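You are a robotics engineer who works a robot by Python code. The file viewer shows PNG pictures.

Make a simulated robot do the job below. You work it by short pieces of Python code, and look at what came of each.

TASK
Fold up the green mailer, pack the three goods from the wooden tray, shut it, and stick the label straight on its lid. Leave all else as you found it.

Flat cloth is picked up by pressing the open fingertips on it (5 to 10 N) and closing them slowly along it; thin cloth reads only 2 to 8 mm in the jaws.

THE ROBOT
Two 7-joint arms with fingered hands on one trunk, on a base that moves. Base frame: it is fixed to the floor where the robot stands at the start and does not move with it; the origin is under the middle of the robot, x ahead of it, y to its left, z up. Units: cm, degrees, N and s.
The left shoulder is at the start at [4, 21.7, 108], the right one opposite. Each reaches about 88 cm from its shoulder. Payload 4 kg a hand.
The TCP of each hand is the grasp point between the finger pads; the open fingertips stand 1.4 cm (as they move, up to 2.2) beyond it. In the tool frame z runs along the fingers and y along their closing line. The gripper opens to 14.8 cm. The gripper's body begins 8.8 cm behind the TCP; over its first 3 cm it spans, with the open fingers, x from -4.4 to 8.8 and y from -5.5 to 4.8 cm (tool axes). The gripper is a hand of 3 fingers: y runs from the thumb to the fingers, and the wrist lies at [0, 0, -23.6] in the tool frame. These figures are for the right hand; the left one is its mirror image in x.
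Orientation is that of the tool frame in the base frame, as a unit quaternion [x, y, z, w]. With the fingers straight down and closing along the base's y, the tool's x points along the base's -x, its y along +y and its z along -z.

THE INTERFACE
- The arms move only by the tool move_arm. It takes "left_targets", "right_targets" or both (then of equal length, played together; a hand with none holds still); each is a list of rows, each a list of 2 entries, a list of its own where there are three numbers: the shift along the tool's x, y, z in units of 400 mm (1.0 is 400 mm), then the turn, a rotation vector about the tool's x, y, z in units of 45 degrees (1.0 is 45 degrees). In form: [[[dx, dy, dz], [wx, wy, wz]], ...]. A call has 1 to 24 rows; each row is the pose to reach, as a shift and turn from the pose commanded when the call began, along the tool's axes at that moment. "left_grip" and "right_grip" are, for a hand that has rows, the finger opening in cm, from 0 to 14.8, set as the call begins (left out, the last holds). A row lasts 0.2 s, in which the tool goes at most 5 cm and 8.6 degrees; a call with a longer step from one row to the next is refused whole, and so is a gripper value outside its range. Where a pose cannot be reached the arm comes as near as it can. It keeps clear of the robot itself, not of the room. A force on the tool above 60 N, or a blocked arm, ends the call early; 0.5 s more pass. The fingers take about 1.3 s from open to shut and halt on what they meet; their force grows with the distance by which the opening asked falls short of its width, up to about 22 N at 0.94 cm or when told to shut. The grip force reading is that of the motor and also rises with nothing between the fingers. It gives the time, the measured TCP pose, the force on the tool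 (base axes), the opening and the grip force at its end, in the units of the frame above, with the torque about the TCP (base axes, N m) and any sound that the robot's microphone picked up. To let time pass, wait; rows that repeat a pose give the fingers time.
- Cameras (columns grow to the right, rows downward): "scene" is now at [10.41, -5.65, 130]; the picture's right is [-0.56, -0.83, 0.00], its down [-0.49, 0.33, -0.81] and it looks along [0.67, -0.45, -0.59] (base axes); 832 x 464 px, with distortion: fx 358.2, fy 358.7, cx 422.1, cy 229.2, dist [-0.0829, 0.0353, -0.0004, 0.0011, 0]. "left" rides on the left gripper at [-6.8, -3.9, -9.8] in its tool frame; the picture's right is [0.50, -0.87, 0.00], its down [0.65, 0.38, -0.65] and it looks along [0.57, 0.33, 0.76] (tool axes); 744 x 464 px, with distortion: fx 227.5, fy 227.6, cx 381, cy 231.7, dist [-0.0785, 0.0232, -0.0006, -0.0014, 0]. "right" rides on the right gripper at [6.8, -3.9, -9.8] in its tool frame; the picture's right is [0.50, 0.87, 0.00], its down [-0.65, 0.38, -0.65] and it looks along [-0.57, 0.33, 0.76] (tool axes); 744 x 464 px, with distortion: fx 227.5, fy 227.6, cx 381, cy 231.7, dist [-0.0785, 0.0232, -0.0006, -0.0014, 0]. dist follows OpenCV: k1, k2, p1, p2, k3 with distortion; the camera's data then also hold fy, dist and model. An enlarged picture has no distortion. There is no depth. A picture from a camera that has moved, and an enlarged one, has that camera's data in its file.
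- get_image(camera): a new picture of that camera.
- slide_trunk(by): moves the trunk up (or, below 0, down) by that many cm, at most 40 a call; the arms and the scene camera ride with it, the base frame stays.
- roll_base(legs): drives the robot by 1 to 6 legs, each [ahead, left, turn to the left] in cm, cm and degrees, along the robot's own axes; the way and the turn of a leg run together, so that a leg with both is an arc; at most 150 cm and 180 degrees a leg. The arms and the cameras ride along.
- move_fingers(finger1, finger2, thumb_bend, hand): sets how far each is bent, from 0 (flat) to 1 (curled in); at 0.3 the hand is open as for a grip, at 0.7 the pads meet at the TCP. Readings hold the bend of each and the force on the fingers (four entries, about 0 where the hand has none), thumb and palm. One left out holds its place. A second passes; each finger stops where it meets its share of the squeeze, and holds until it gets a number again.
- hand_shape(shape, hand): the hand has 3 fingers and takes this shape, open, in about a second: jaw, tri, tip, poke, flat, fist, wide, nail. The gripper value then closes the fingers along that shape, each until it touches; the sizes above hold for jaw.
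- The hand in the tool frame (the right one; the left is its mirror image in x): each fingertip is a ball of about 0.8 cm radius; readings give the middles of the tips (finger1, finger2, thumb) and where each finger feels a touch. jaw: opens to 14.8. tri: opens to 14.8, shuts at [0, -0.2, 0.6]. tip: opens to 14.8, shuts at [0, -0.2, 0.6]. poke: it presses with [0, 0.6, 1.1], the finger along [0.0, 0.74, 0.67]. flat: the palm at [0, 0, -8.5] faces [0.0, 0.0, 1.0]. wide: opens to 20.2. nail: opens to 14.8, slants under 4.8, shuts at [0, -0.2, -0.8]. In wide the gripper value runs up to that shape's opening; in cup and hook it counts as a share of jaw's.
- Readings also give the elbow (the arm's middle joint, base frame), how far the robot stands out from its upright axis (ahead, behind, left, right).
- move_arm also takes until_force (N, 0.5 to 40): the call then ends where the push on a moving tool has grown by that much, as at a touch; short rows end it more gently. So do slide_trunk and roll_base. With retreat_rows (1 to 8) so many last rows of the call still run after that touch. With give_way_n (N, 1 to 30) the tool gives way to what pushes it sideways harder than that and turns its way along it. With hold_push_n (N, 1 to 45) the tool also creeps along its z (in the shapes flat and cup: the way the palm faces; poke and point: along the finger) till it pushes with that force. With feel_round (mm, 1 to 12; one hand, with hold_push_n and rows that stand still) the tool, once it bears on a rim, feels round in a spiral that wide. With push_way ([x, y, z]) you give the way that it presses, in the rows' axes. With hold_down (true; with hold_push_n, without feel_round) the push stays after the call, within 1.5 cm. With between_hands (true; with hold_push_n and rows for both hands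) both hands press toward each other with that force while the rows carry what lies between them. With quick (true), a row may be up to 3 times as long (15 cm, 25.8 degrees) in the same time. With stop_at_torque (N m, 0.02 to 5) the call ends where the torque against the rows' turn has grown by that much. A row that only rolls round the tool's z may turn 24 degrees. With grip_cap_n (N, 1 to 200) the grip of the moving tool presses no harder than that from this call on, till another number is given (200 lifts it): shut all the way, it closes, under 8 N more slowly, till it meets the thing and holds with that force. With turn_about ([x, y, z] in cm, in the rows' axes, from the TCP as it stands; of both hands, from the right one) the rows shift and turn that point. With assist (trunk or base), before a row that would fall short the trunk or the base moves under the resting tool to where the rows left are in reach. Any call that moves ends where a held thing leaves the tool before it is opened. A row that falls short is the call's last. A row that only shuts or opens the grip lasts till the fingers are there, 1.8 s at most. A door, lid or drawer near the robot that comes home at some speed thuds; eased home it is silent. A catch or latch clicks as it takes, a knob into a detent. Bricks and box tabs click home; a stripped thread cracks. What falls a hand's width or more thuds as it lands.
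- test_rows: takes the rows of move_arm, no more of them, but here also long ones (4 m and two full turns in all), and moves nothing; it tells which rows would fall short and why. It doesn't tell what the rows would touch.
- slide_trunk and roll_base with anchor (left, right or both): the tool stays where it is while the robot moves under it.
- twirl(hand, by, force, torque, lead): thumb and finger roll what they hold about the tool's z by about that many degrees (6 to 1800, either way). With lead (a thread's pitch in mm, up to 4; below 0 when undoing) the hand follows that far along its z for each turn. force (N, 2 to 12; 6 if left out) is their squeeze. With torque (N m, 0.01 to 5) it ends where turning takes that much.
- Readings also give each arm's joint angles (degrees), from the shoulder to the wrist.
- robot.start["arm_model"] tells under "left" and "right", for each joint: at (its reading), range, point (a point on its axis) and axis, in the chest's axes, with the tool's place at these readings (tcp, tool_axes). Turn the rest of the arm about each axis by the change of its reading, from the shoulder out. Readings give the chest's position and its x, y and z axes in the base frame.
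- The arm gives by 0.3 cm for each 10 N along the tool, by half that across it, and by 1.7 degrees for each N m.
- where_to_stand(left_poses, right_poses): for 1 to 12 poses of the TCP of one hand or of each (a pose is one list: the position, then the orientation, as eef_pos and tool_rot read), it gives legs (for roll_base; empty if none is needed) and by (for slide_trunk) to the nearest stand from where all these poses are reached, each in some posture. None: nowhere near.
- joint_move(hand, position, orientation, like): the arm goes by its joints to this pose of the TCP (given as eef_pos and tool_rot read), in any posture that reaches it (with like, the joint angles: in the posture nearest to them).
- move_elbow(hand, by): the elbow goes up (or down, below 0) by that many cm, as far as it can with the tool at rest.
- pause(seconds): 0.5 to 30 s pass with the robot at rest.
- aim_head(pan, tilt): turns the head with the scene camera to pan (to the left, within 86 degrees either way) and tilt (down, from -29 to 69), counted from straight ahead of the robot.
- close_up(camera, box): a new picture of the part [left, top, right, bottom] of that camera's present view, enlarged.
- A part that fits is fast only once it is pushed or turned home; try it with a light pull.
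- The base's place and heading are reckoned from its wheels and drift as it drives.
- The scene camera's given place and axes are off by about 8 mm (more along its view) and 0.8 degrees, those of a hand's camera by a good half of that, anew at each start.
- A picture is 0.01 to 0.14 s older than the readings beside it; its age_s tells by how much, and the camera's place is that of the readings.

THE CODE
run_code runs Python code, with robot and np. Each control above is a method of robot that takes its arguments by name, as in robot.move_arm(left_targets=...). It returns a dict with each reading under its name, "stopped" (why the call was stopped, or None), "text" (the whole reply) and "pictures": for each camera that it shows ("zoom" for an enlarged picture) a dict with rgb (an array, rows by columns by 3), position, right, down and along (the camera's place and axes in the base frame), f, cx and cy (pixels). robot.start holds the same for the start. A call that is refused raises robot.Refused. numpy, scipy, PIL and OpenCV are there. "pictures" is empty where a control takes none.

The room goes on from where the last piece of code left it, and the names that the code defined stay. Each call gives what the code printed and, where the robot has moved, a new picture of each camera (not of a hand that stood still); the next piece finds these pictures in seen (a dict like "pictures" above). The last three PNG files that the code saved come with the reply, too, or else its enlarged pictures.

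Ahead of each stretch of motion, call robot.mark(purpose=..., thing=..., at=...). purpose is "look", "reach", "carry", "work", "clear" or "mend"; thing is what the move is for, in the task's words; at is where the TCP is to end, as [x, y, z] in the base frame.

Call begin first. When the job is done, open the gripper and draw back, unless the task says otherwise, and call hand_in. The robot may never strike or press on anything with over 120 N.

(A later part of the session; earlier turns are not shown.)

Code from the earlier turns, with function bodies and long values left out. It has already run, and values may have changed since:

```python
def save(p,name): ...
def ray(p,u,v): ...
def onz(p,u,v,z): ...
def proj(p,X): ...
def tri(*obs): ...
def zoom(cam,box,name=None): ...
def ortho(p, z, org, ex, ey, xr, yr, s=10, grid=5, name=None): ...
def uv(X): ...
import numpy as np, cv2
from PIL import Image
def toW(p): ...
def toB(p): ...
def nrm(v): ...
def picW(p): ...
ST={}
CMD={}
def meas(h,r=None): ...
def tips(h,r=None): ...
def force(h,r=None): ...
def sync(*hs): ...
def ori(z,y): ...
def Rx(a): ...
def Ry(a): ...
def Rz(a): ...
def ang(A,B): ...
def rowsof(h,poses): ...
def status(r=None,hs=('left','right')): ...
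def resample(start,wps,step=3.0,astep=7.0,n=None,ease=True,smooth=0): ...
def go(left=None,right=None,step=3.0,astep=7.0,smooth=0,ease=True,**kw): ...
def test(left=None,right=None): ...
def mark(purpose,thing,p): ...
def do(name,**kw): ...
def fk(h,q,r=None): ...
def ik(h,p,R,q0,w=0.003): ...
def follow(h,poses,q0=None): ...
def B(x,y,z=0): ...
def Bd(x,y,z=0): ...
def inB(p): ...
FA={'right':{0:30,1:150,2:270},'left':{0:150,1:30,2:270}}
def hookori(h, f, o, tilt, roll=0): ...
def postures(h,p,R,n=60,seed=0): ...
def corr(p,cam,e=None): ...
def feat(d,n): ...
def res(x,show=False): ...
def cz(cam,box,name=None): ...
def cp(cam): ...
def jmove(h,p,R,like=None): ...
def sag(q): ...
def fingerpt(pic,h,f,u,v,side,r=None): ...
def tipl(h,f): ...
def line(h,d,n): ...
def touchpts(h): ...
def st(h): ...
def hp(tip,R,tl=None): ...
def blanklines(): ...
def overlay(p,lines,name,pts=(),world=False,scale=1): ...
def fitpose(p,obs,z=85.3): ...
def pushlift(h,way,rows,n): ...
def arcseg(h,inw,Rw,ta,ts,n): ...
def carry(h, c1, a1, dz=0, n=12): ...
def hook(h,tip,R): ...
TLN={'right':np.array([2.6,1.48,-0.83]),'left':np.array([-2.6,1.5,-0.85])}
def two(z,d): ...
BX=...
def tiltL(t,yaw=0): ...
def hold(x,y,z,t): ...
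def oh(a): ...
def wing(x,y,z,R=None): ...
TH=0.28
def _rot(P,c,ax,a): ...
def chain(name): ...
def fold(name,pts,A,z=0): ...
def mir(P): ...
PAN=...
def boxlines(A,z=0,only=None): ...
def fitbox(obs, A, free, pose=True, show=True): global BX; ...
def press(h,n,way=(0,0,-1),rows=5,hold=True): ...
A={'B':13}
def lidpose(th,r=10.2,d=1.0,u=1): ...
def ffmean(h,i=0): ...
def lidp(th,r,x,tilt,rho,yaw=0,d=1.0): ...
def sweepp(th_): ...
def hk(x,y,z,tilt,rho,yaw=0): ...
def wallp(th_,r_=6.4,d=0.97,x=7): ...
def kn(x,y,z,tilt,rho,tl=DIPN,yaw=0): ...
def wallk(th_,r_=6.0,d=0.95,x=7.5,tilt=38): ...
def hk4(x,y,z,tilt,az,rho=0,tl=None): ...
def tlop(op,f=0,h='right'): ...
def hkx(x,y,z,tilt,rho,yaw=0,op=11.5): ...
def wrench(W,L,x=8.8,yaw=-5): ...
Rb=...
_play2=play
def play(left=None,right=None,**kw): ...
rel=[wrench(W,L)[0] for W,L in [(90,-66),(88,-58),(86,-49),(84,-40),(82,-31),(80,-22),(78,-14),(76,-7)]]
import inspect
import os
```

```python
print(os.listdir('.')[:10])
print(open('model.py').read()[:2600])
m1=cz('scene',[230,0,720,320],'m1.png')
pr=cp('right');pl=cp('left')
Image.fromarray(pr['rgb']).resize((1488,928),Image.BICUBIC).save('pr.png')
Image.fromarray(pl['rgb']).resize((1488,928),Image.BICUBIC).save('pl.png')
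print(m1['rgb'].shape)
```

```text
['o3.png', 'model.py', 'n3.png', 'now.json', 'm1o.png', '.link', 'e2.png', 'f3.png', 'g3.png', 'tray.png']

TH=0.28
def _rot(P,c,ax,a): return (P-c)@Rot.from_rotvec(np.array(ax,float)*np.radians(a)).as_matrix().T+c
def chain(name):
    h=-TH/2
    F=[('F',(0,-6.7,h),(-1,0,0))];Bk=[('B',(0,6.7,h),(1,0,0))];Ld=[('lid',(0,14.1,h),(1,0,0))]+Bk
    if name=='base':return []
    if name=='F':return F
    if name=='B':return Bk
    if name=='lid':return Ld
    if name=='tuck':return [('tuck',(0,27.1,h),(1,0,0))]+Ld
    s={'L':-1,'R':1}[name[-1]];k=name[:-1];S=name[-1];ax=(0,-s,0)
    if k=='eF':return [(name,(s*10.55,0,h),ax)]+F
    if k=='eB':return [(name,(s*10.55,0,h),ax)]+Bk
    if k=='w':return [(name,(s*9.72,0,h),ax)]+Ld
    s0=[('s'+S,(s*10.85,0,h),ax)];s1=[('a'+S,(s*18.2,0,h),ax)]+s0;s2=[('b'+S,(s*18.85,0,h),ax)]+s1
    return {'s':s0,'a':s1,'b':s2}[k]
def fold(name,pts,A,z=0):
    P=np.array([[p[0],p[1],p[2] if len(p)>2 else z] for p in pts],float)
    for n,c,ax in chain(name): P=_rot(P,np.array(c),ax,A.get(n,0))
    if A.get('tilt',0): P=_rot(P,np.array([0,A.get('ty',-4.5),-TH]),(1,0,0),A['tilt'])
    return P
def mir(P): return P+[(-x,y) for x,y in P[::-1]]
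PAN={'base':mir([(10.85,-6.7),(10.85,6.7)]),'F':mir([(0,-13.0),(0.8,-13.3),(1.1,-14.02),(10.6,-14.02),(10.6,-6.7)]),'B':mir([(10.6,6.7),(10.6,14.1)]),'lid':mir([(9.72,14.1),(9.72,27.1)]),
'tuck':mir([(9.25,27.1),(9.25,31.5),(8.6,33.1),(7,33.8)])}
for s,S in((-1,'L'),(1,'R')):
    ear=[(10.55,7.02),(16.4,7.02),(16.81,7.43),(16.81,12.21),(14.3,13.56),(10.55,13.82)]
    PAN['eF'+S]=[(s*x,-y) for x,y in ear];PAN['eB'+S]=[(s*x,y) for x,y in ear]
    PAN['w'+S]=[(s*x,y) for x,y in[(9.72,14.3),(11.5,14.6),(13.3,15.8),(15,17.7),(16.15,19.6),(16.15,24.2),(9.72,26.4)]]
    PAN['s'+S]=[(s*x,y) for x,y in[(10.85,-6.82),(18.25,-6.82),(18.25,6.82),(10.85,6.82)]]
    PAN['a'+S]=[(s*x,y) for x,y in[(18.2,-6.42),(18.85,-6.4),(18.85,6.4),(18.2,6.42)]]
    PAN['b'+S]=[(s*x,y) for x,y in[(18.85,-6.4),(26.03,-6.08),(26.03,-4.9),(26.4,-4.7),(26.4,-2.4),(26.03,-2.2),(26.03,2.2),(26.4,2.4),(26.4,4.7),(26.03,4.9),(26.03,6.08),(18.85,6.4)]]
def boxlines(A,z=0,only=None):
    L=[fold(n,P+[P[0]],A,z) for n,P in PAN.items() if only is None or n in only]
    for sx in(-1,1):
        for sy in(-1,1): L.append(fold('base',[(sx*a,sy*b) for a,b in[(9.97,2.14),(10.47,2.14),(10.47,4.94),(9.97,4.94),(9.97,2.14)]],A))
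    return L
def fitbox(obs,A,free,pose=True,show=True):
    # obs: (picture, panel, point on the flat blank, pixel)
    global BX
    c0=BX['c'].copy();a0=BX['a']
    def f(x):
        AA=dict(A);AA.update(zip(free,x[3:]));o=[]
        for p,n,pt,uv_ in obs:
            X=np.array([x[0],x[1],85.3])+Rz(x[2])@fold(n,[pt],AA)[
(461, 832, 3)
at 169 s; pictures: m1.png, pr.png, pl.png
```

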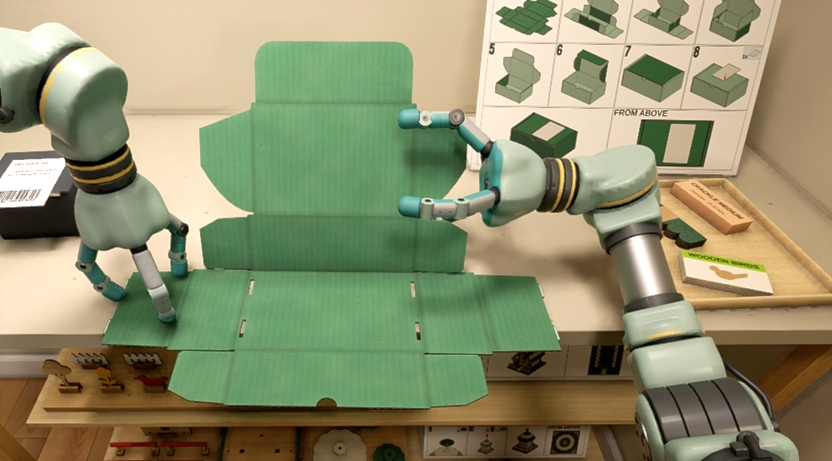

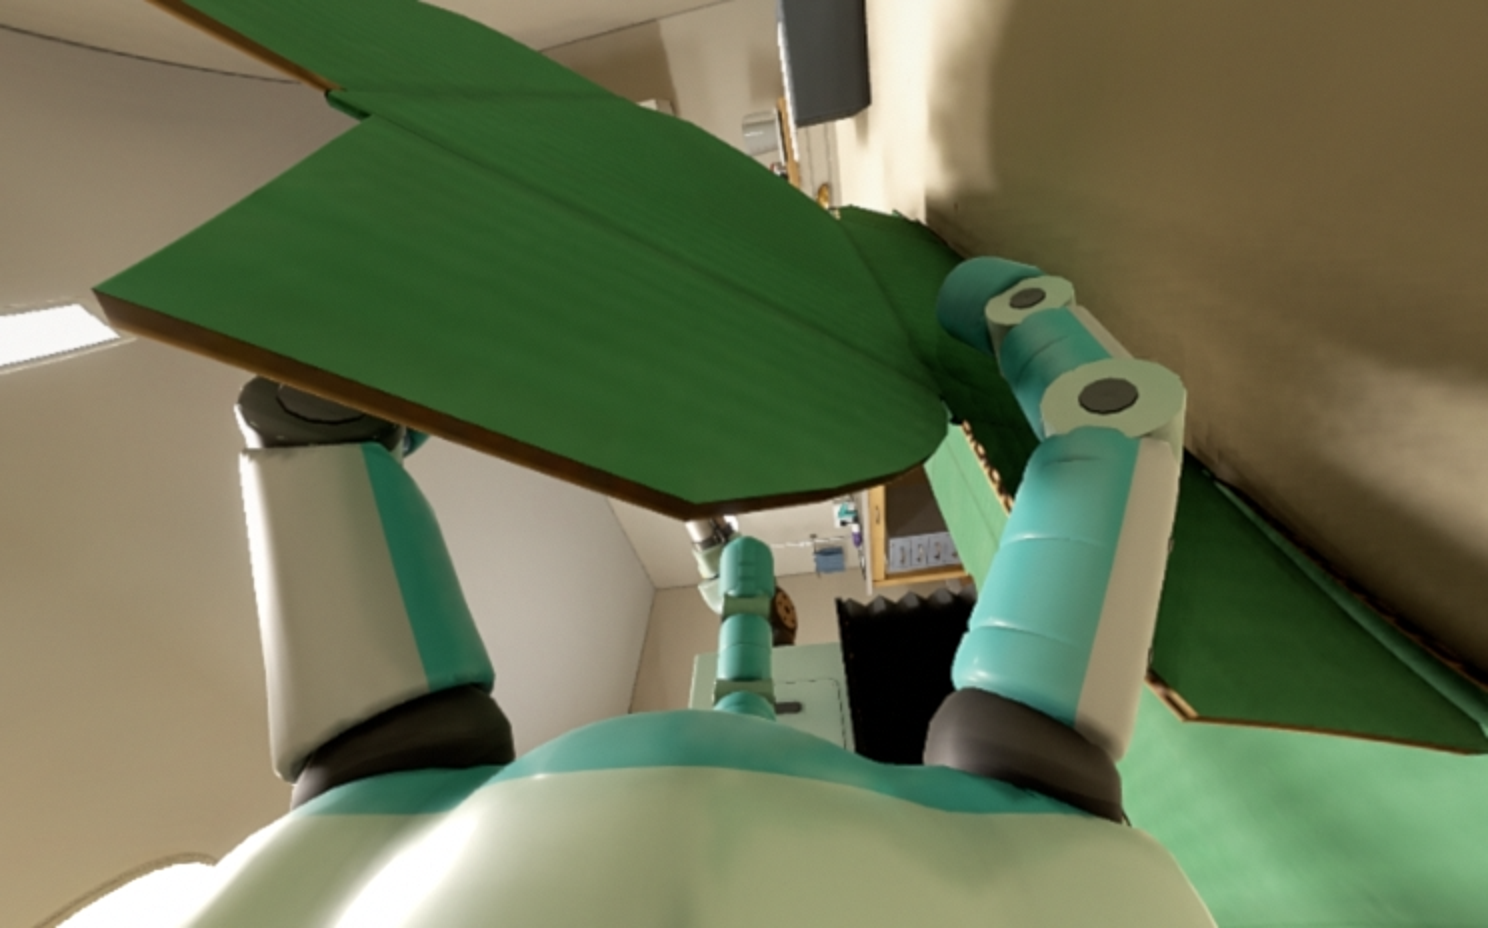

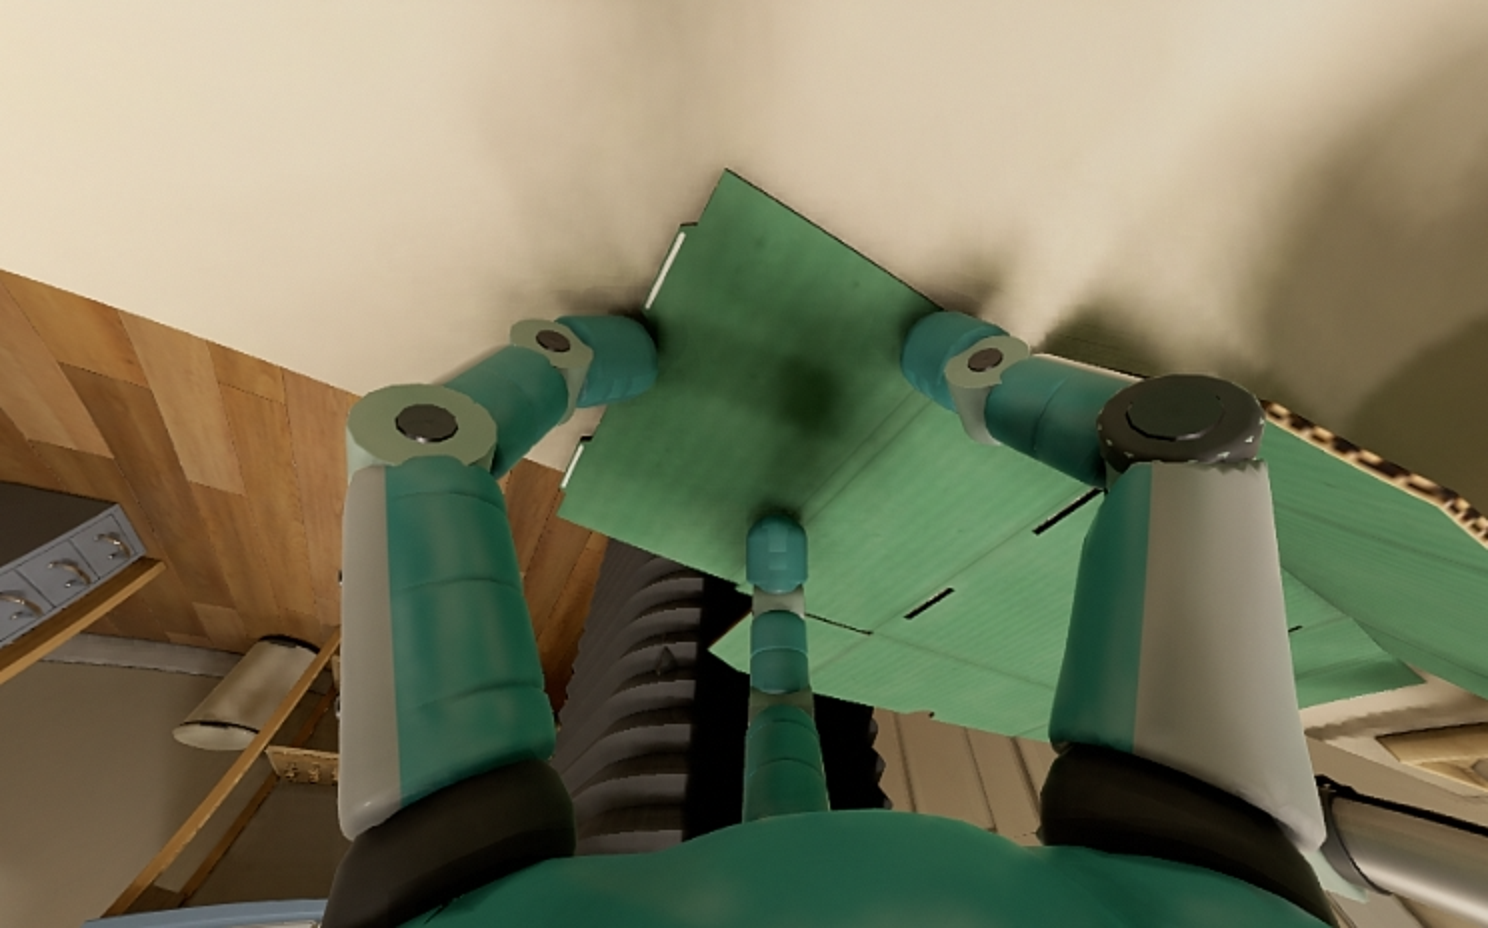

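```python
A.update({'B':82,'lid':-25})
obs=[(m1,'base',(10.22,3.54),(412.5,289)),(m1,'base',(10.22,-3.54),(417.5,331)),(m1,'base',(-10.22,3.54),(251,288)),(m1,'base',(-10.22,-3.54),(243,328)),
(m1,'bR',(26.03,-6.08),(559,349)),(m1,'bR',(26.03,6.08),(537,277)),(m1,'bL',(-26.03,-6.08),(103,343)),
(m1,'wL',(-16.15,24.2),(200,128)),(m1,'lid',(-9.72,27.1),(250,103)),(m1,'lid',(9.72,27.1),(418,103)),(m1,'eBL',(-16.81,12.21),(201,230)),(m1,'eBR',(16.81,12.21),(467,232)),(m1,'tuck',(0,33.8),(334,41)),
(pl,'bL',(-26.03,6.08),(726/2-.25,169/2-.25)),(pl,'bL',(-26.03,-6.08),(558/2-.25,514/2-.25)),
(pr,'wR',(16.15,24.2,-0.28),(97/2,289/2)),(pr,'wR',(16.15,19.6,-0.28),(695/2,503/2)),(pr,'eBR',(16.81,12.21,-0.28),(1195/2,716/2))]
A=fitbox(obs,A,['B','lid','tuck','F'][:3])
overlay(m1,boxlines(A),'o1.png',scale=2)
overlay(pr,boxlines(A),'o2.png',scale=2)
st(['left','right'])
```

```text
pose [-0.26 31.91 -1.09] {'B': 72.1, 'lid': -22.2, 'tuck': 10.4} res [0.12 0.12 0.18 0.03 0.22 0.42 0.17 0.21 0.3  0.48 0.33 0.1  0.08 0.26 0.18 0.18 0.48 0.9 ]
t 168.6 stop:  []
  left B [-21.61   1.38   1.36] err [0.2  0.01 0.07] F [-2.27 -0.71 32.4 ] ff [3.4, 14.3, 0.1, 0.0, 15.3, 0.0] open 7.02
    tips [[-25.84, 1.14, 0.8], [-19.23, -2.37, 0.97], [-19.62, 5.2, 0.88]] touch [[-25.79, 1.09, -0.01], [-19.49, -2.55, 0.03], [-19.8, 5.73, 0.02]] q [115.0, 33.0, -127.0, 90.0, -90.0, 80.0, -6.0]
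  right B [ 8.64  8.46 11.8 ] err [-0.05 -0.39 -0.01] F [-0.6   0.05 -0.8 ] ff [0.0, 0.0, 0.0, 0.0, 0.0, 0.0] open 11.46
    tips [[8.03, 10.64, 5.64], [7.92, 2.04, 13.0], [8.2, 12.8, 16.86]] touch [None, None, None] q [51.0, 20.0, -15.0, 67.0, -97.0, 99.0, -55.0]
at 169 s; pictures: o1.png, o2.png
```

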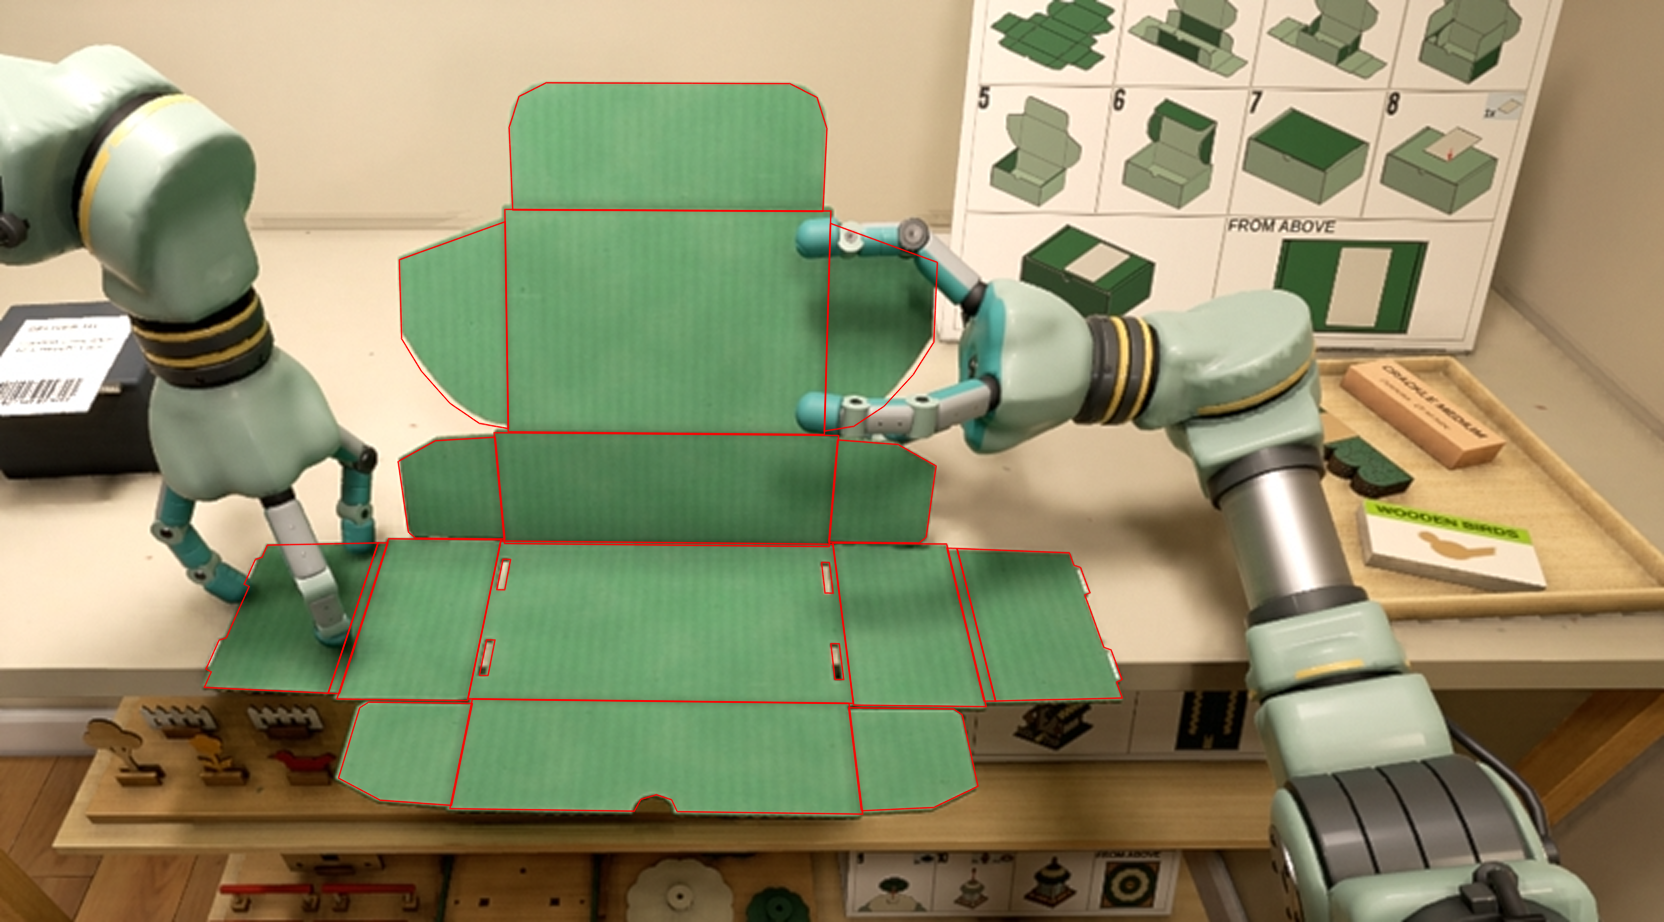

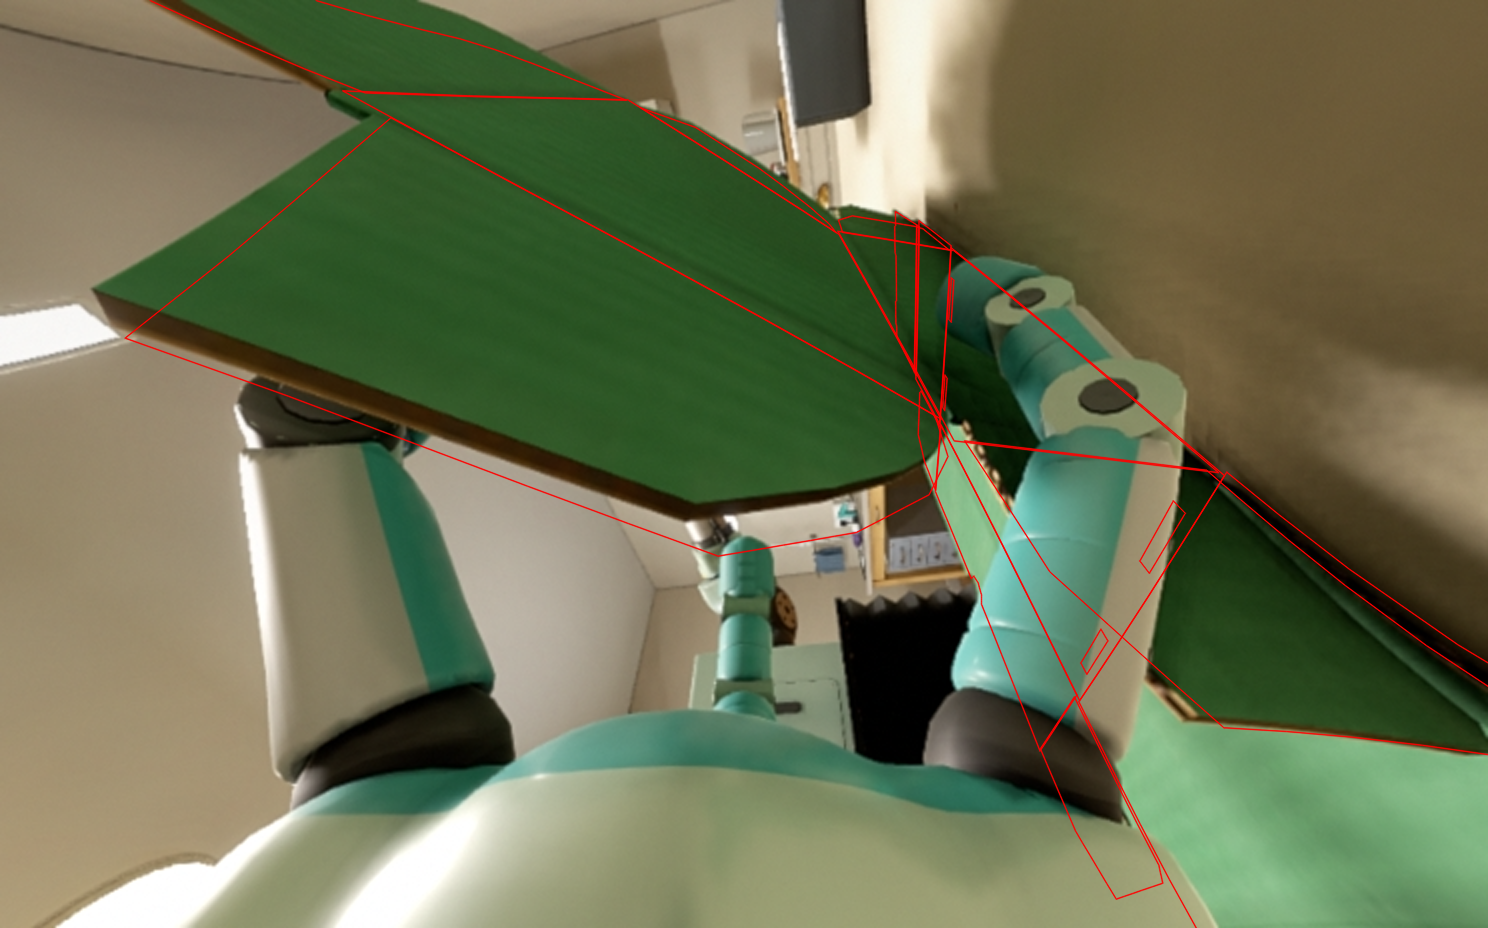

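```python
src='''
from matplotlib.path import Path as _MP
'''
code='''
def fingerRZ(op,shape='nail'):
    # (r,z) of base, PIP, DIP, tip
    r_=(op+1.6)/2
    if shape=='nail' and op<7:
        k=np.clip((7-op)/(7-4.8),0,1); z=0.6-1.43*k; s=37+35*k
    else:
        z=np.interp(op,[14.8,20.2],[0.6,-1.2]); s=np.interp(op,[0,4,7,11.5,14.8,20.2],[46,43,37,17,3,-15])
    T=np.array([r_,z]);D=T+2.14*np.array([np.sin(np.radians(s)),-np.cos(np.radians(s))]);B0=np.array([4.3,-8.8])
    v=D-B0;d=min(np.linalg.norm(v),8.31);u=v/np.linalg.norm(v);a=(4.79**2-3.53**2+d*d)/(2*d);hh=np.sqrt(max(4.79**2-a*a,0))
    return np.array([B0,B0+a*u+hh*np.array([u[1],-u[0]]),D,T])
def handpts(h,pose,op,shape='nail'):
    p,R=pose;P=[];Rr=[];N=[]
    ops=op if hasattr(op,'__len__') else [op]*3
    for f in range(3):
        J=fingerRZ(ops[f],shape);a=np.radians(FA[h][f])
        for k,(n,rad,nm) in enumerate(((5,1.15,'prox'),(4,0.95,'mid'),(3,0.85,'dist'))):
            for t in np.arange(n)/n:
                r_,z=J[k]*(1-t)+J[k+1]*t;P.append([r_*np.cos(a),r_*np.sin(a),z]);Rr.append(1.15 if (k==1 and t==0) else rad);N.append('f%d%s'%(f+1,nm))
        P.append([J[3][0]*np.cos(a),J[3][0]*np.sin(a),J[3][1]]);Rr.append(0.8);N.append('f%dtip'%(f+1))
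        for z,r_ in((-10.3,3.6),(-12.5,3.0)):P.append([r_*np.cos(a),r_*np.sin(a),z]);Rr.append(1.9);N.append('palm')
    for z,rad in((-11.6,3.1),(-14,4.0),(-18,3.5),(-23.6,5.8)):P.append([0,0,z]);Rr.append(rad);N.append('wrist' if z<-15 else 'palm')
    sx=1 if h=='right' else -1
    P.append([sx*7.0,-4.0,-11.0]);Rr.append(1.9);N.append('cam')
    return np.array(P)@R.T+p,np.array(Rr),N
def _pd(Q,poly):
    # distance in the plane from points to a polygon (0 inside)
    a=np.array(poly,float);b=np.roll(a,-1,0);d=b-a
    t=np.clip(((Q[:,None]-a)*d).sum(2)/((d*d).sum(1)+1e-9),0,1);D=np.linalg.norm(Q[:,None]-a-t[...,None]*d,axis=2).min(1)
    x,y=Q[:,0:1],Q[:,1:2];c=((a[:,1]>y)!=(b[:,1]>y))&(x<a[:,0]+(y-a[:,1])*d[:,0]/np.where(d[:,1]==0,1e-9,d[:,1]))
    return np.where(c.sum(1)%2==1,0,D)
def clear(h,pose,op,A,shape='nail',lim=0.6,other=None,only=None):
    P,Rr,N=handpts(h,pose,op,shape);Q=inB(P);out={}
    def add(k,D,side=None):
        for i in np.where(D<lim)[0]:
            kk=(N[i][:2] if N[i][0]=='f' else N[i])+'>'+k
            if kk not in out or D[i]<out[kk][0]: out[kk]=(round(float(D[i]),2),N[i][2:] if N[i][0]=='f' else '')+(() if side is None else ('in' if side[i]>0 else 'out',))
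    for n,poly in PAN.items():
        if only and n not in only: continue
        F=fold(n,[(0,0,-TH/2),(1,0,-TH/2),(0,1,-TH/2),(0,0,1-TH/2)],A);L=(Q-F[0])@(F[1:]-F[0]).T
        add(n,np.hypot(_pd(L[:,:2],poly),L[:,2])-TH/2-Rr,L[:,2])
    add('table',np.hypot(np.maximum(28.5-P[:,1],0),np.maximum(np.maximum(P[:,2]-84.95,81-P[:,2]),0))-Rr)
    add('tray',np.linalg.norm(np.maximum(np.stack([38.5-P[:,0],31.5-P[:,1],P[:,2]-87.5],1),0),axis=1)-Rr)
    add('disp',np.linalg.norm(np.maximum(np.stack([P[:,0]+34.5,44-P[:,1],P[:,2]-93.5],1),0),axis=1)-Rr)
    if other is not None:
        P2,R2,_=handpts(*other);add('hand',(np.linalg.norm(P[:,None]-P2,axis=2)-R2).min(1)-Rr)
    return out
def drawhand(pic,h,pose,op,name,shape='nail',scale=2):
    P,Rr,N=handpts(h,pose,op,shape);im=cv2.resize(np.ascontiguousarray(pic['rgb']),None,fx=scale,fy=scale,interpolation=cv2.INTER_CUBIC)
    for X,r_ in zip(P,Rr):
        d=(X-pic['position'])@pic['along']
        if d<2: continue
        u=(proj(pic,X)[0]+.5)*scale-.5;cv2.circle(im,(int(u[0]),int(u[1])),int(r_*pic['f']/d*scale),(255,0,0),1,cv2.LINE_AA)
    Image.fromarray(im).save(name)
'''
open('hand.py','w').write(code);exec(code)
print(FA,TLN)
print(robot.start['arm_model']['right']['range'],robot.start['arm_model']['left']['range'])
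drawhand(m1,'right',meas('right'),11.5,'o1.png');drawhand(m1,'left',meas('left'),7,'o2.png')
for w in(100,110,120,137): print(w,clear('left',meas('left'),7,dict(A,F=w),only=['eFL','F']))
print(clear('right',meas('right'),11.5,A,lim=1.5))
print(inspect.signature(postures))
```

```text
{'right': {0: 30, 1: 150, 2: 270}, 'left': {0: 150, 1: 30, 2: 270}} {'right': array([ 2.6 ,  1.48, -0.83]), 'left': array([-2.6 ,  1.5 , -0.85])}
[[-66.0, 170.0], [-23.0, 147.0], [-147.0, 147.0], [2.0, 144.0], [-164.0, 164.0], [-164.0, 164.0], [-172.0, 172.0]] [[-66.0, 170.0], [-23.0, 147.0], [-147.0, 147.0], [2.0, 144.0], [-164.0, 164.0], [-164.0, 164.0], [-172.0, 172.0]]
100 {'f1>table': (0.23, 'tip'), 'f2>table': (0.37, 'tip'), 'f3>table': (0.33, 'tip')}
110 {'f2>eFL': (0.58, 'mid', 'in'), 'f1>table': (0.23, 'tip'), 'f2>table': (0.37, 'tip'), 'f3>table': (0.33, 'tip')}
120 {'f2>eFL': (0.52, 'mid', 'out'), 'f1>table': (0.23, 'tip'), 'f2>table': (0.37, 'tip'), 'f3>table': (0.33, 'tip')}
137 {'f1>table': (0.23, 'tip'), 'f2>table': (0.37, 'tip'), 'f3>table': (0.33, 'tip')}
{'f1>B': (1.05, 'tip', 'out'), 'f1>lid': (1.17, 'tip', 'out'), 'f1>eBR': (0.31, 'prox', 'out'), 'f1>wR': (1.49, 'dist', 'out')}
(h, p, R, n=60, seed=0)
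at 169 s; pictures: o1.png, o2.png
```

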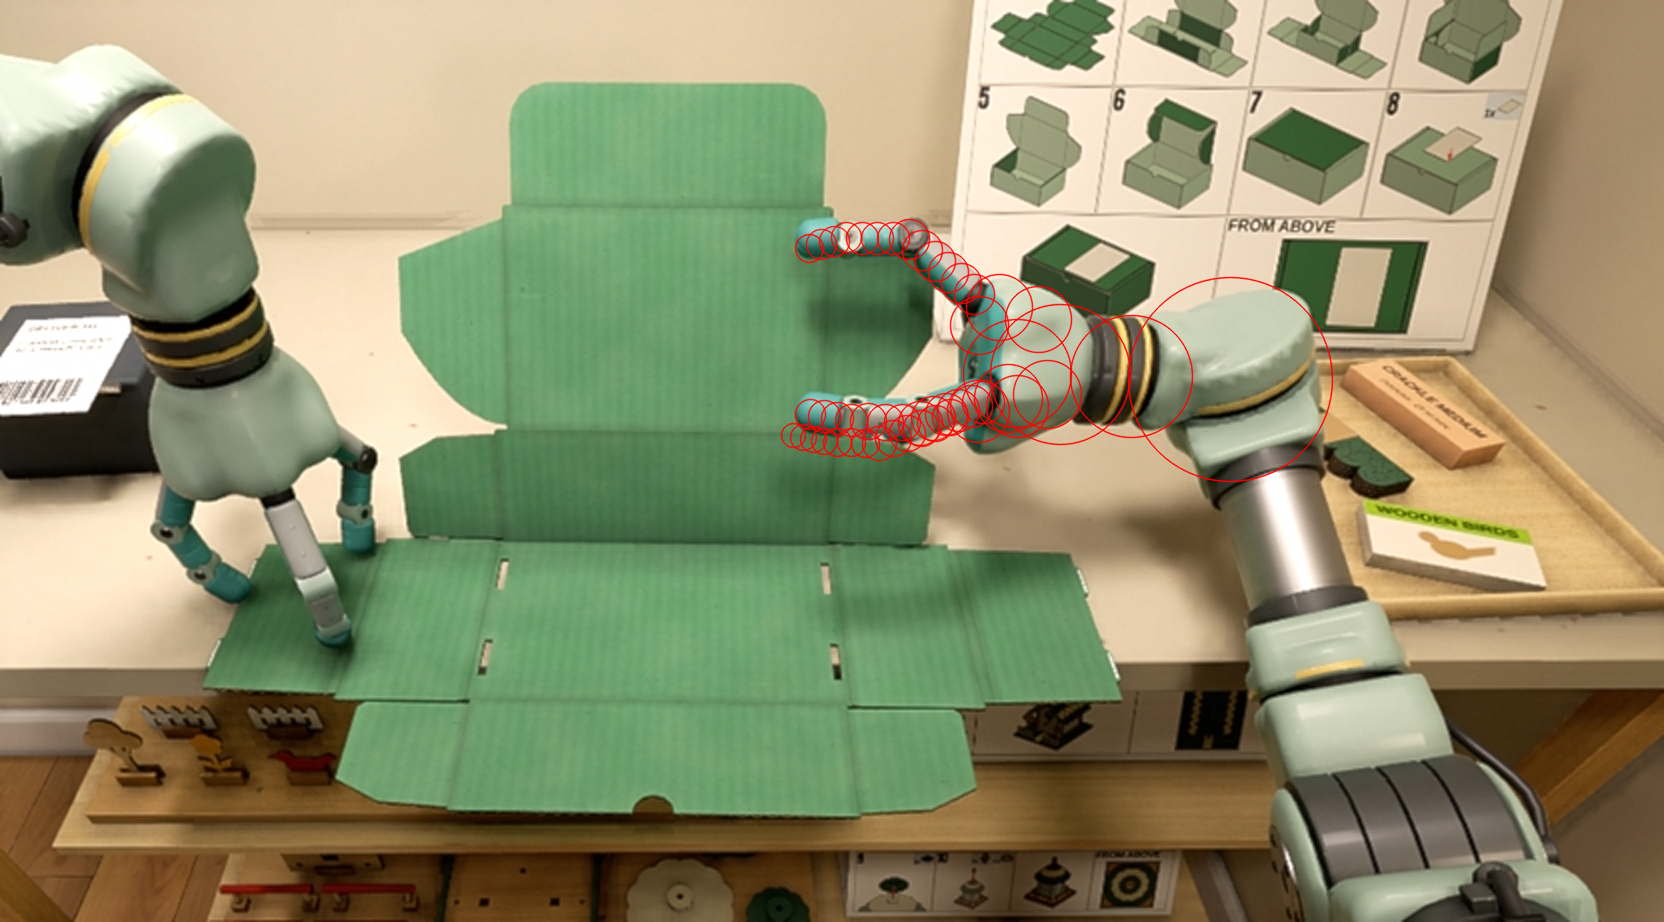

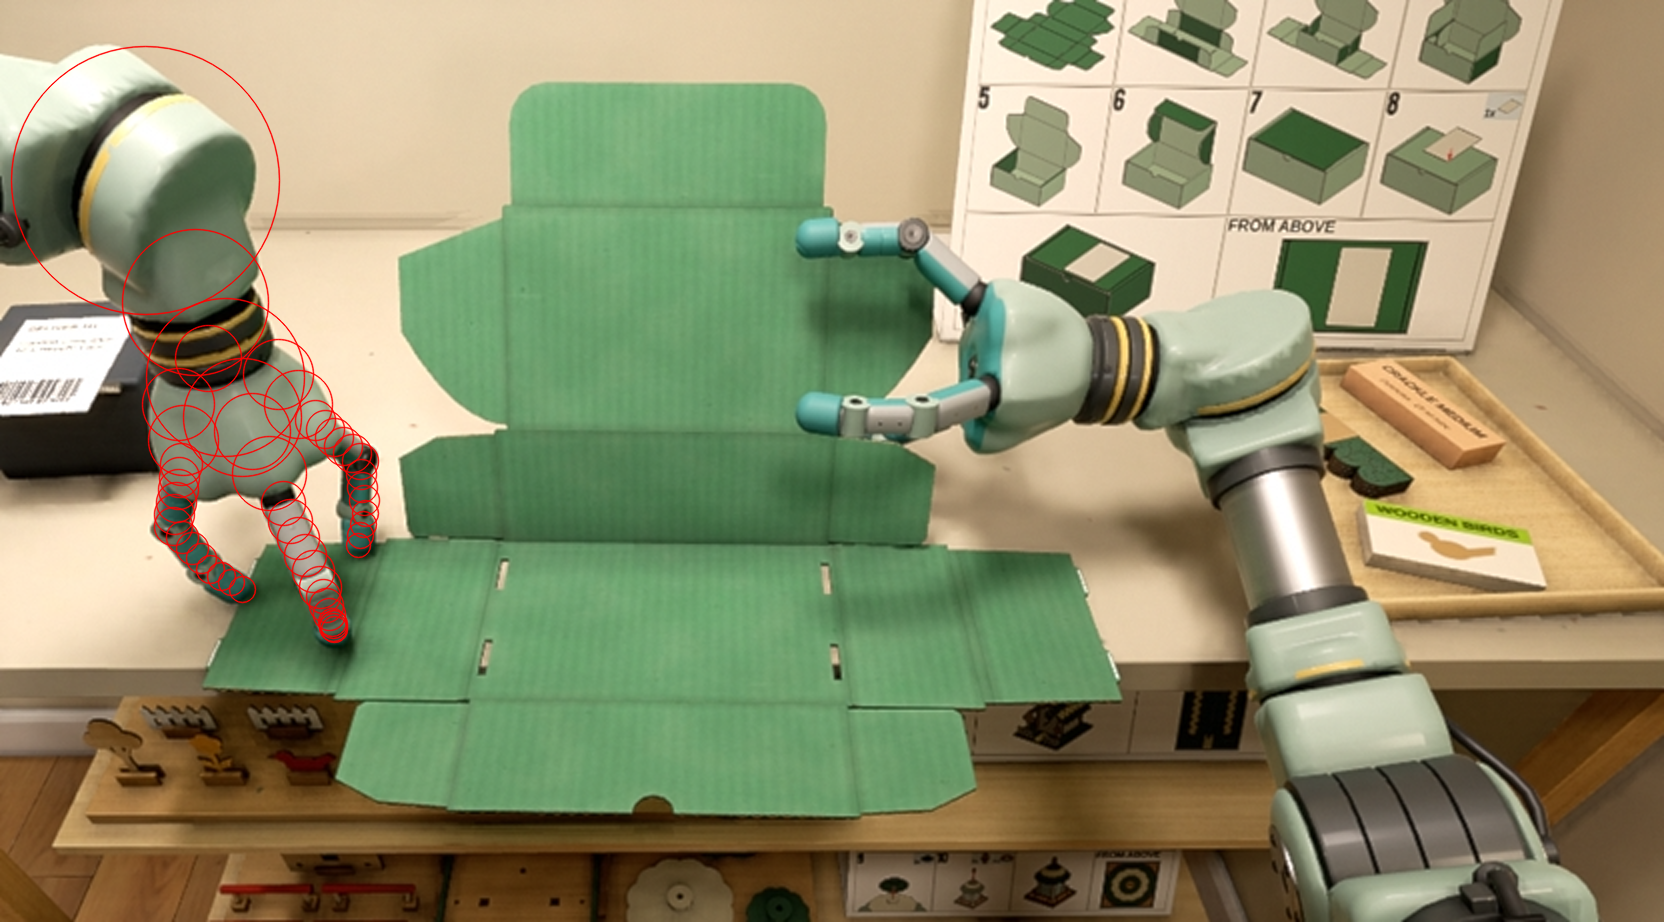

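```python
def hp(h,az,tilt,f,phi=0): return hookori(h,f,oh(az),tilt)@Rz(phi)
def tl(h,f,op,j=3,shape='nail'):
    r_,z=fingerRZ(op,shape)[j];a=np.radians(FA[h][f]);return np.array([r_*np.cos(a),r_*np.sin(a),z])
def at(h,R,f,op,P,j=3,shape='nail'): return (B(*P)-R@tl(h,f,op,j,shape),R)
def nailang(h,R,f,op,d,shape='nail'):
    J=fingerRZ(op,shape);v=J[3]-J[2];s_=np.arctan2(-v[0],v[1])-np.radians(43);a=np.radians(FA[h][f])
    n=R@np.array([-np.sin(s_)*np.cos(a),-np.sin(s_)*np.sin(a),np.cos(s_)]);return round(float(np.degrees(np.arccos(n@nrm(Bd(*d))))))
def ftip(t,X,r_=5.9,off=0.94):
    w=np.radians(t);return (X,-6.7-r_*np.cos(w)-off*np.sin(w),-0.14+r_*np.sin(w)-off*np.cos(w))
Lh=at('left',hp('left',3,7,1),1,13.5,(-7.5,1.2,0.9))
print('L',inB(Lh[0]),ang(Lh[1],CMD['left'][1]),follow('left',resample(CMD['left'],[Lh])))
for w in(0,60,90,110,125,138): print(w,clear('left',Lh,13.5,dict(A,F=w),lim=1.3))
def fw(t): return at('right',hp('right',-33,np.interp(t,[0,137],[82,72]),1,0),1,11.5,ftip(t,4.0))
for t in(0,20,45,70,90,110,125,137):
    P_=fw(t);w=np.radians(t)
    print(t,nailang('right',P_[1],1,11.5,(0,np.sin(w),np.cos(w))),clear('right',P_,11.5,dict(A,F=t),lim=1.0,other=('left',Lh,13.5)))
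p0,R0=CMD['right']
w1=(p0+Bd(10.5,0,0),R0)
w2=at('right',hp('right',-20,82,1,0),1,11.5,(12,-15.5,2.5))
w3=at('right',fw(0)[1],1,11.5,(5.5,-15.8,-1.4))
w4=at('right',fw(0)[1],1,11.5,(4.0,-12.6,-1.4))
pa=resample(CMD['right'],[w1,w2,w3,w4])
q=None
for i,P_ in enumerate(pa):
    q,e=follow('right',[P_],q);print(i,inB(P_[0]).round(1),q.round(),round(e,2),clear('right',P_,11.5,A,lim=0.9))
print(follow('right',[fw(t) for t in range(0,138,12)],q))
print(test(right=[w1,w2,w3,w4]+[fw(t) for t in (0,45,90,137)]))
```

```text
L [-14.91   0.81   2.42] 60.605622874463336 (array([ 115.79,   20.14, -126.72,   89.19,  -91.55,   85.11,   63.9 ]), np.float64(0.00045378444710819513))
0 {'f2>base': (0.1, 'tip', 'in'), 'f3>eBL': (1.17, 'mid', 'in'), 'f2>table': (0.45, 'tip')}
60 {'f2>base': (0.1, 'tip', 'in'), 'f3>eBL': (1.17, 'mid', 'in'), 'f2>table': (0.45, 'tip')}
90 {'f2>base': (0.1, 'tip', 'in'), 'f1>eFL': (0.35, 'mid', 'in'), 'f3>eBL': (1.17, 'mid', 'in'), 'f2>table': (0.45, 'tip')}
110 {'f2>base': (0.1, 'tip', 'in'), 'f1>eFL': (0.6, 'dist', 'out'), 'f3>eBL': (1.17, 'mid', 'in'), 'f2>table': (0.45, 'tip')}
125 {'f2>base': (0.1, 'tip', 'in'), 'f1>eFL': (0.8, 'tip', 'out'), 'f3>eBL': (1.17, 'mid', 'in'), 'f2>table': (0.45, 'tip')}
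138 {'f2>base': (0.1, 'tip', 'in'), 'f1>eFL': (1.08, 'tip', 'out'), 'f3>eBL': (1.17, 'mid', 'in'), 'f2>table': (0.45, 'tip')}
0 124 {'f2>F': (-0.0, 'tip', 'out')}
20 113 {'f2>F': (-0.0, 'tip', 'out')}
45 97 {'f2>F': (0.0, 'tip', 'out')}
70 80 {'f2>F': (-0.0, 'tip', 'out')}
90 66 {'f2>F': (0.0, 'tip', 'out')}
110 52 {'f2>F': (-0.0, 'tip', 'out')}
125 44 {'f2>F': (0.0, 'tip', 'out')}
137 39 {'f2>F': (-0.0, 'tip', 'out')}
0 [10.2  8.8 11.8] [ 53.  21. -16.  63. -96. 101. -59.] 0.0 {}
1 [12.6  8.8 11.8] [ 53.  24. -16.  61. -95. 104. -62.] 0.0 {}
2 [15.4  8.8 11.8] [ 54.  26. -17.  58. -94. 107. -65.] 0.0 {}
3 [18.1  8.8 11.8] [ 56.  28. -18.  54. -94. 111. -69.] 0.0 {}
4 [18.9  7.9 11.7] [ 54.  30. -17.  58. -94. 111. -71.] 0.0 {}
5 [18.4  6.4 11.5] [ 50.  31. -15.  66. -94. 108. -72.] 0.0 {}
6 [18.   4.9 11.4] [ 47.  31. -13.  73. -94. 105. -73.] 0.0 {'f1>eBR': (0.5, 'tip', 'out')}
7 [17.5  3.3 11.2] [ 44.  32. -11.  79. -95. 102. -74.] 0.0 {'f1>eBR': (0.62, 'tip', 'in')}
8 [17.   1.8 11. ] [ 40.  33.  -9.  86. -95. 100. -76.] 0.0 {}
9 [16.5  0.2 10.8] [ 37.  33.  -7.  92. -96.  97. -78.] 0.0 {}
10 [16.1 -1.3 10.7] [ 35.  34.  -6.  97. -97.  95. -80.] 0.0 {}
11 [15.6 -2.8 10.5] [ 32.  34.  -4. 103. -98.  93. -82.] 0.0 {}
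12 [15.1 -4.4 10.3] [ 29.  34.  -3. 108. -99.  91. -84.] 0.0 {}
13 [14.6 -5.9 10.1] [  26.   34.   -1.  113. -100.   89.  -87.] 0.0 {}
14 [14.2 -7.4 10. ] [  23.   34.   -0.  118. -101.   86.  -89.] 0.0 {}
15 [13.7 -9.   9.8] [  20.   34.    1.  123. -102.   84.  -92.] 0.0 {}
16 [ 13.2 -10.5   9.6] [  17.   34.    2.  127. -104.   82.  -95.] 0.0 {}
17 [ 12.7 -12.    9.4] [  14.   34.    4.  132. -105.   80.  -98.] 0.0 {}
18 [ 12.3 -13.6   9.3] [  11.   34.    5.  136. -107.   78. -101.] 0.0 {}
19 [ 11.8 -15.1   9.1] [   8.   34.    6.  140. -108.   76. -105.] 0.0 {}
20 [  9.8 -15.5   7.9] [   5.   31.    2.  143. -116.   73. -102.] 0.37 {}
21 [  7.5 -15.5   6.5] [   3.   27.   -3.  143. -123.   69. -101.] 1.51 {'f2>F': (0.74, 'tip', 'in')}
22 [  5.2 -15.5   5.2] [   0.   23.   -8.  143. -132.   65. -100.] 2.25 {}
23 [  4.3 -13.5   5.2] [   4.   21.  -11.  143. -139.   68.  -95.] 1.2 {'f2>F': (0.32, 'tip', 'out')}
24 [  3.7 -12.4   5.2] [   6.   20.  -12.  143. -143.   70.  -93.] 0.56 {'f2>F': (0.32, 'tip', 'out')}
(array([  36.67,   24.08,  -22.16,  130.89, -148.32,   84.73,  -80.3 ]), np.float64(1.5976909980106824))
right hand would fall short: row 3, 4, 5, 6 (row 3: joint 4 at its end (1 is at the shoulder); short by 5.7 cm and 10.0 degrees; another posture of the arm reaches the last pose; with assist the robot looks for a place from which the rows are in reach)
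right fingertips at the last pose, as now bent (base frame): [[57.9, -60.1, 99.2], [51.4, -60.1, 89.8], [47.8, -54.7, 99.2]]
at 169 s; pictures: scene
```

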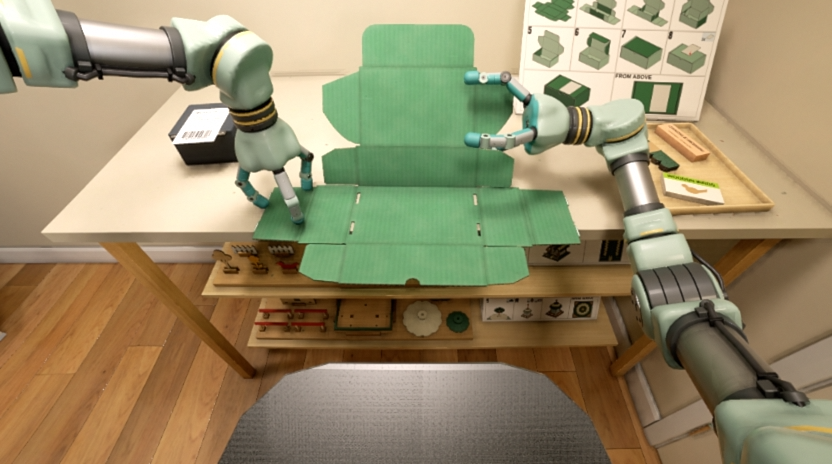

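```python
Lh=at('left',hp('left',0,7,1),1,13.5,(-8.0,1.2,0.9))
for w in(0,90,100,110,138): print(w,clear('left',Lh,13.5,dict(A,F=w),lim=1.3))
def fw(t): return at('right',hp('right',np.interp(t,[0,137],[-20,-32]),np.interp(t,[0,137],[90,78]),1,0),1,11.5,ftip(t,4.0))
for t in(0,20,45,70,90,110,125,137):
    P_=fw(t);w=np.radians(t)
    print(t,nailang('right',P_[1],1,11.5,(0,np.sin(w),np.cos(w))),clear('right',P_,11.5,dict(A,F=t),lim=1.0,other=('left',Lh,13.5)))
p0,R0=CMD['right']
w1=(p0+Bd(11.0,0,0),R0)
w1b=at('right',hp('right',-7,90,1,0)@Rz(0),1,11.5,(19.5,-3,5.6))
w2=at('right',hp('right',-10,90,1,0),1,11.5,(13,-15.5,3.0))
w3=at('right',hp('right',-15,90,1,0),1,11.5,(7,-16,-1.5))
w4=at('right',fw(0)[1],1,11.5,(4.0,-12.6,-1.45))
pa=resample(CMD['right'],[w1,w1b,w2,w3,w4],step=3.5,smooth=1)
q=None
for i,P_ in enumerate(pa):
    q,e=follow('right',[P_],q);print(i,inB(P_[0]).round(1),q.round(),round(e,2),clear('right',P_,11.5,A,lim=0.9),fk('right',q)[2][3].round())
print(follow('right',[fw(t) for t in range(0,138,12)],q))
print(test(right=[w1,w1b,w2,w3,w4]+[fw(t) for t in (0,45,90,137)]))
```

```text
0 {'f2>base': (0.1, 'tip', 'in'), 'f3>eBL': (1.12, 'mid', 'in'), 'f2>table': (0.45, 'tip')}
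90 {'f2>base': (0.1, 'tip', 'in'), 'f3>eBL': (1.12, 'mid', 'in'), 'f2>table': (0.45, 'tip')}
100 {'f2>base': (0.1, 'tip', 'in'), 'f1>eFL': (1.07, 'mid', 'in'), 'f3>eBL': (1.12, 'mid', 'in'), 'f2>table': (0.45, 'tip')}
110 {'f2>base': (0.1, 'tip', 'in'), 'f1>eFL': (1.16, 'mid', 'out'), 'f3>eBL': (1.12, 'mid', 'in'), 'f2>table': (0.45, 'tip')}
138 {'f2>base': (0.1, 'tip', 'in'), 'f3>eBL': (1.12, 'mid', 'in'), 'f2>table': (0.45, 'tip')}
0 116 {'f2>F': (-0.19, 'prox', 'out'), 'f2>eFR': (-0.0, 'prox', 'out')}
20 109 {'f2>F': (-0.0, 'tip', 'out'), 'f2>eFR': (0.6, 'prox', 'out')}
45 96 {'f2>F': (0.0, 'tip', 'out')}
70 80 {'f2>F': (-0.0, 'tip', 'out')}
90 67 {'f2>F': (0.0, 'tip', 'out')}
110 55 {'f2>F': (-0.0, 'tip', 'out')}
125 47 {'f2>F': (0.0, 'tip', 'out')}
137 43 {'f2>F': (-0.0, 'tip', 'out')}
0 [10.7  8.8 11.8] [ 53.  22. -16.  63. -96. 102. -60.] 0.0 {} [34. 13. 89.]
1 [13.4  8.8 11.8] [ 54.  24. -16.  60. -95. 105. -63.] 0.0 {} [36. 12. 90.]
2 [16.4  8.8 11.8] [ 55.  27. -17.  57. -94. 109. -67.] 0.0 {} [37. 12. 91.]
3 [18.8  8.7 11.8] [ 56.  29. -18.  54. -94. 112. -70.] 0.0 {} [39. 12. 92.]
4 [19.7  8.1 11.8] [ 55.  30. -17.  56. -93. 112. -76.] 0.0 {} [39. 11. 92.]
5 [19.7  7.4 11.8] [ 53.  31. -16.  59. -93. 111. -79.] 0.0 {} [40. 11. 91.]
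6 [19.8  6.6 11.9] [ 51.  32. -15.  63. -93. 109. -83.] 0.0 {} [40. 10. 90.]
7 [19.8  5.9 11.9] [ 49.  32. -13.  66. -92. 108. -87.] 0.0 {} [40.  9. 89.]
8 [19.8  5.1 11.9] [ 47.  33. -12.  69. -92. 107. -91.] 0.0 {} [41.  9. 89.]
9 [19.8  4.4 11.9] [ 46.  33. -11.  72. -92. 106. -96.] 0.0 {} [41.  8. 88.]
10 [19.9  3.6 12. ] [  44.   33.  -10.   75.  -92.  105. -100.] 0.0 {} [41.  7. 88.]
11 [19.9  2.9 12. ] [  42.   34.   -8.   78.  -91.  104. -104.] 0.0 {} [42.  7. 87.]
12 [19.9  2.1 12. ] [  41.   34.   -7.   81.  -91.  103. -109.] 0.0 {} [42.  6. 86.]
13 [19.9  1.4 12. ] [  39.   34.   -6.   83.  -91.  102. -114.] 0.0 {} [42.  5. 86.]
14 [20.   0.6 12. ] [  37.   34.   -5.   86.  -91.  101. -118.] 0.0 {} [42.  4. 85.]
15 [20.  -0.1 12.1] [  36.   35.   -4.   88.  -90.  100. -123.] 0.0 {} [42.  4. 85.]
16 [20.  -0.9 12.1] [  34.   35.   -2.   90.  -90.   99. -128.] 0.0 {} [42.  3. 84.]
17 [20.  -1.6 12.1] [  33.   35.   -1.   92.  -90.   98. -133.] 0.0 {} [42.  2. 84.]
18 [20.  -2.4 12.1] [  31.   35.    0.   95.  -90.   98. -138.] 0.0 {} [43.  2. 84.]
19 [19.6 -3.8 12. ] [  28.   35.    2.   98.  -90.   96. -142.] 0.0 {} [42.  1. 83.]
20 [18.5 -6.1 11.5] [  24.   34.    4.  105.  -90.   94. -138.] 0.0 {} [42. -1. 81.]
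21 [17.1 -8.9 10.9] [  19.   32.    7.  113.  -91.   91. -134.] 0.0 {} [41. -4. 80.]
22 [ 15.7 -11.6  10.4] [  14.   31.    9.  120.  -92.   89. -130.] 0.0 {} [41. -6. 78.]
23 [ 14.1 -14.    9.6] [  10.   29.   10.  126.  -94.   87. -128.] 0.0 {} [40. -8. 77.]
24 [ 12.1 -15.5   8.4] [   6.   27.    9.  130.  -98.   84. -126.] 0.0 {} [ 38. -10.  76.]
25 [  9.7 -15.9   6.7] [   3.   23.    6.  133. -103.   81. -125.] 0.0 {'f2>F': (0.78, 'tip', 'in')} [ 36. -11.  75.]
26 [  7.4 -15.3   5.5] [   3.   20.    2.  133. -108.   78. -124.] 0.0 {'f2>F': (0.55, 'tip', 'out')} [ 34. -12.  74.]
27 [  5.7 -14.1   5.1] [   3.   18.   -0.  134. -114.   76. -121.] 0.0 {'f2>F': (0.39, 'tip', 'out')} [ 33. -11.  73.]
28 [  4.6 -12.8   5.1] [   5.   16.   -2.  133. -118.   75. -119.] 0.0 {'f2>F': (-0.0, 'prox', 'out'), 'f2>eFR': (0.16, 'prox', 'out')} [ 31. -10.  73.]
(array([  28.98,   15.96,  -11.12,  130.7 , -146.27,   87.56,  -93.67]), np.float64(0.00048348098000785275))
every row is in reach
right fingertips at the last pose, as now bent (base frame): [[57.4, -60.8, 99.4], [51.4, -60.1, 89.8], [47.3, -55.7, 99.5]]
at 169 s; pictures: scene
```

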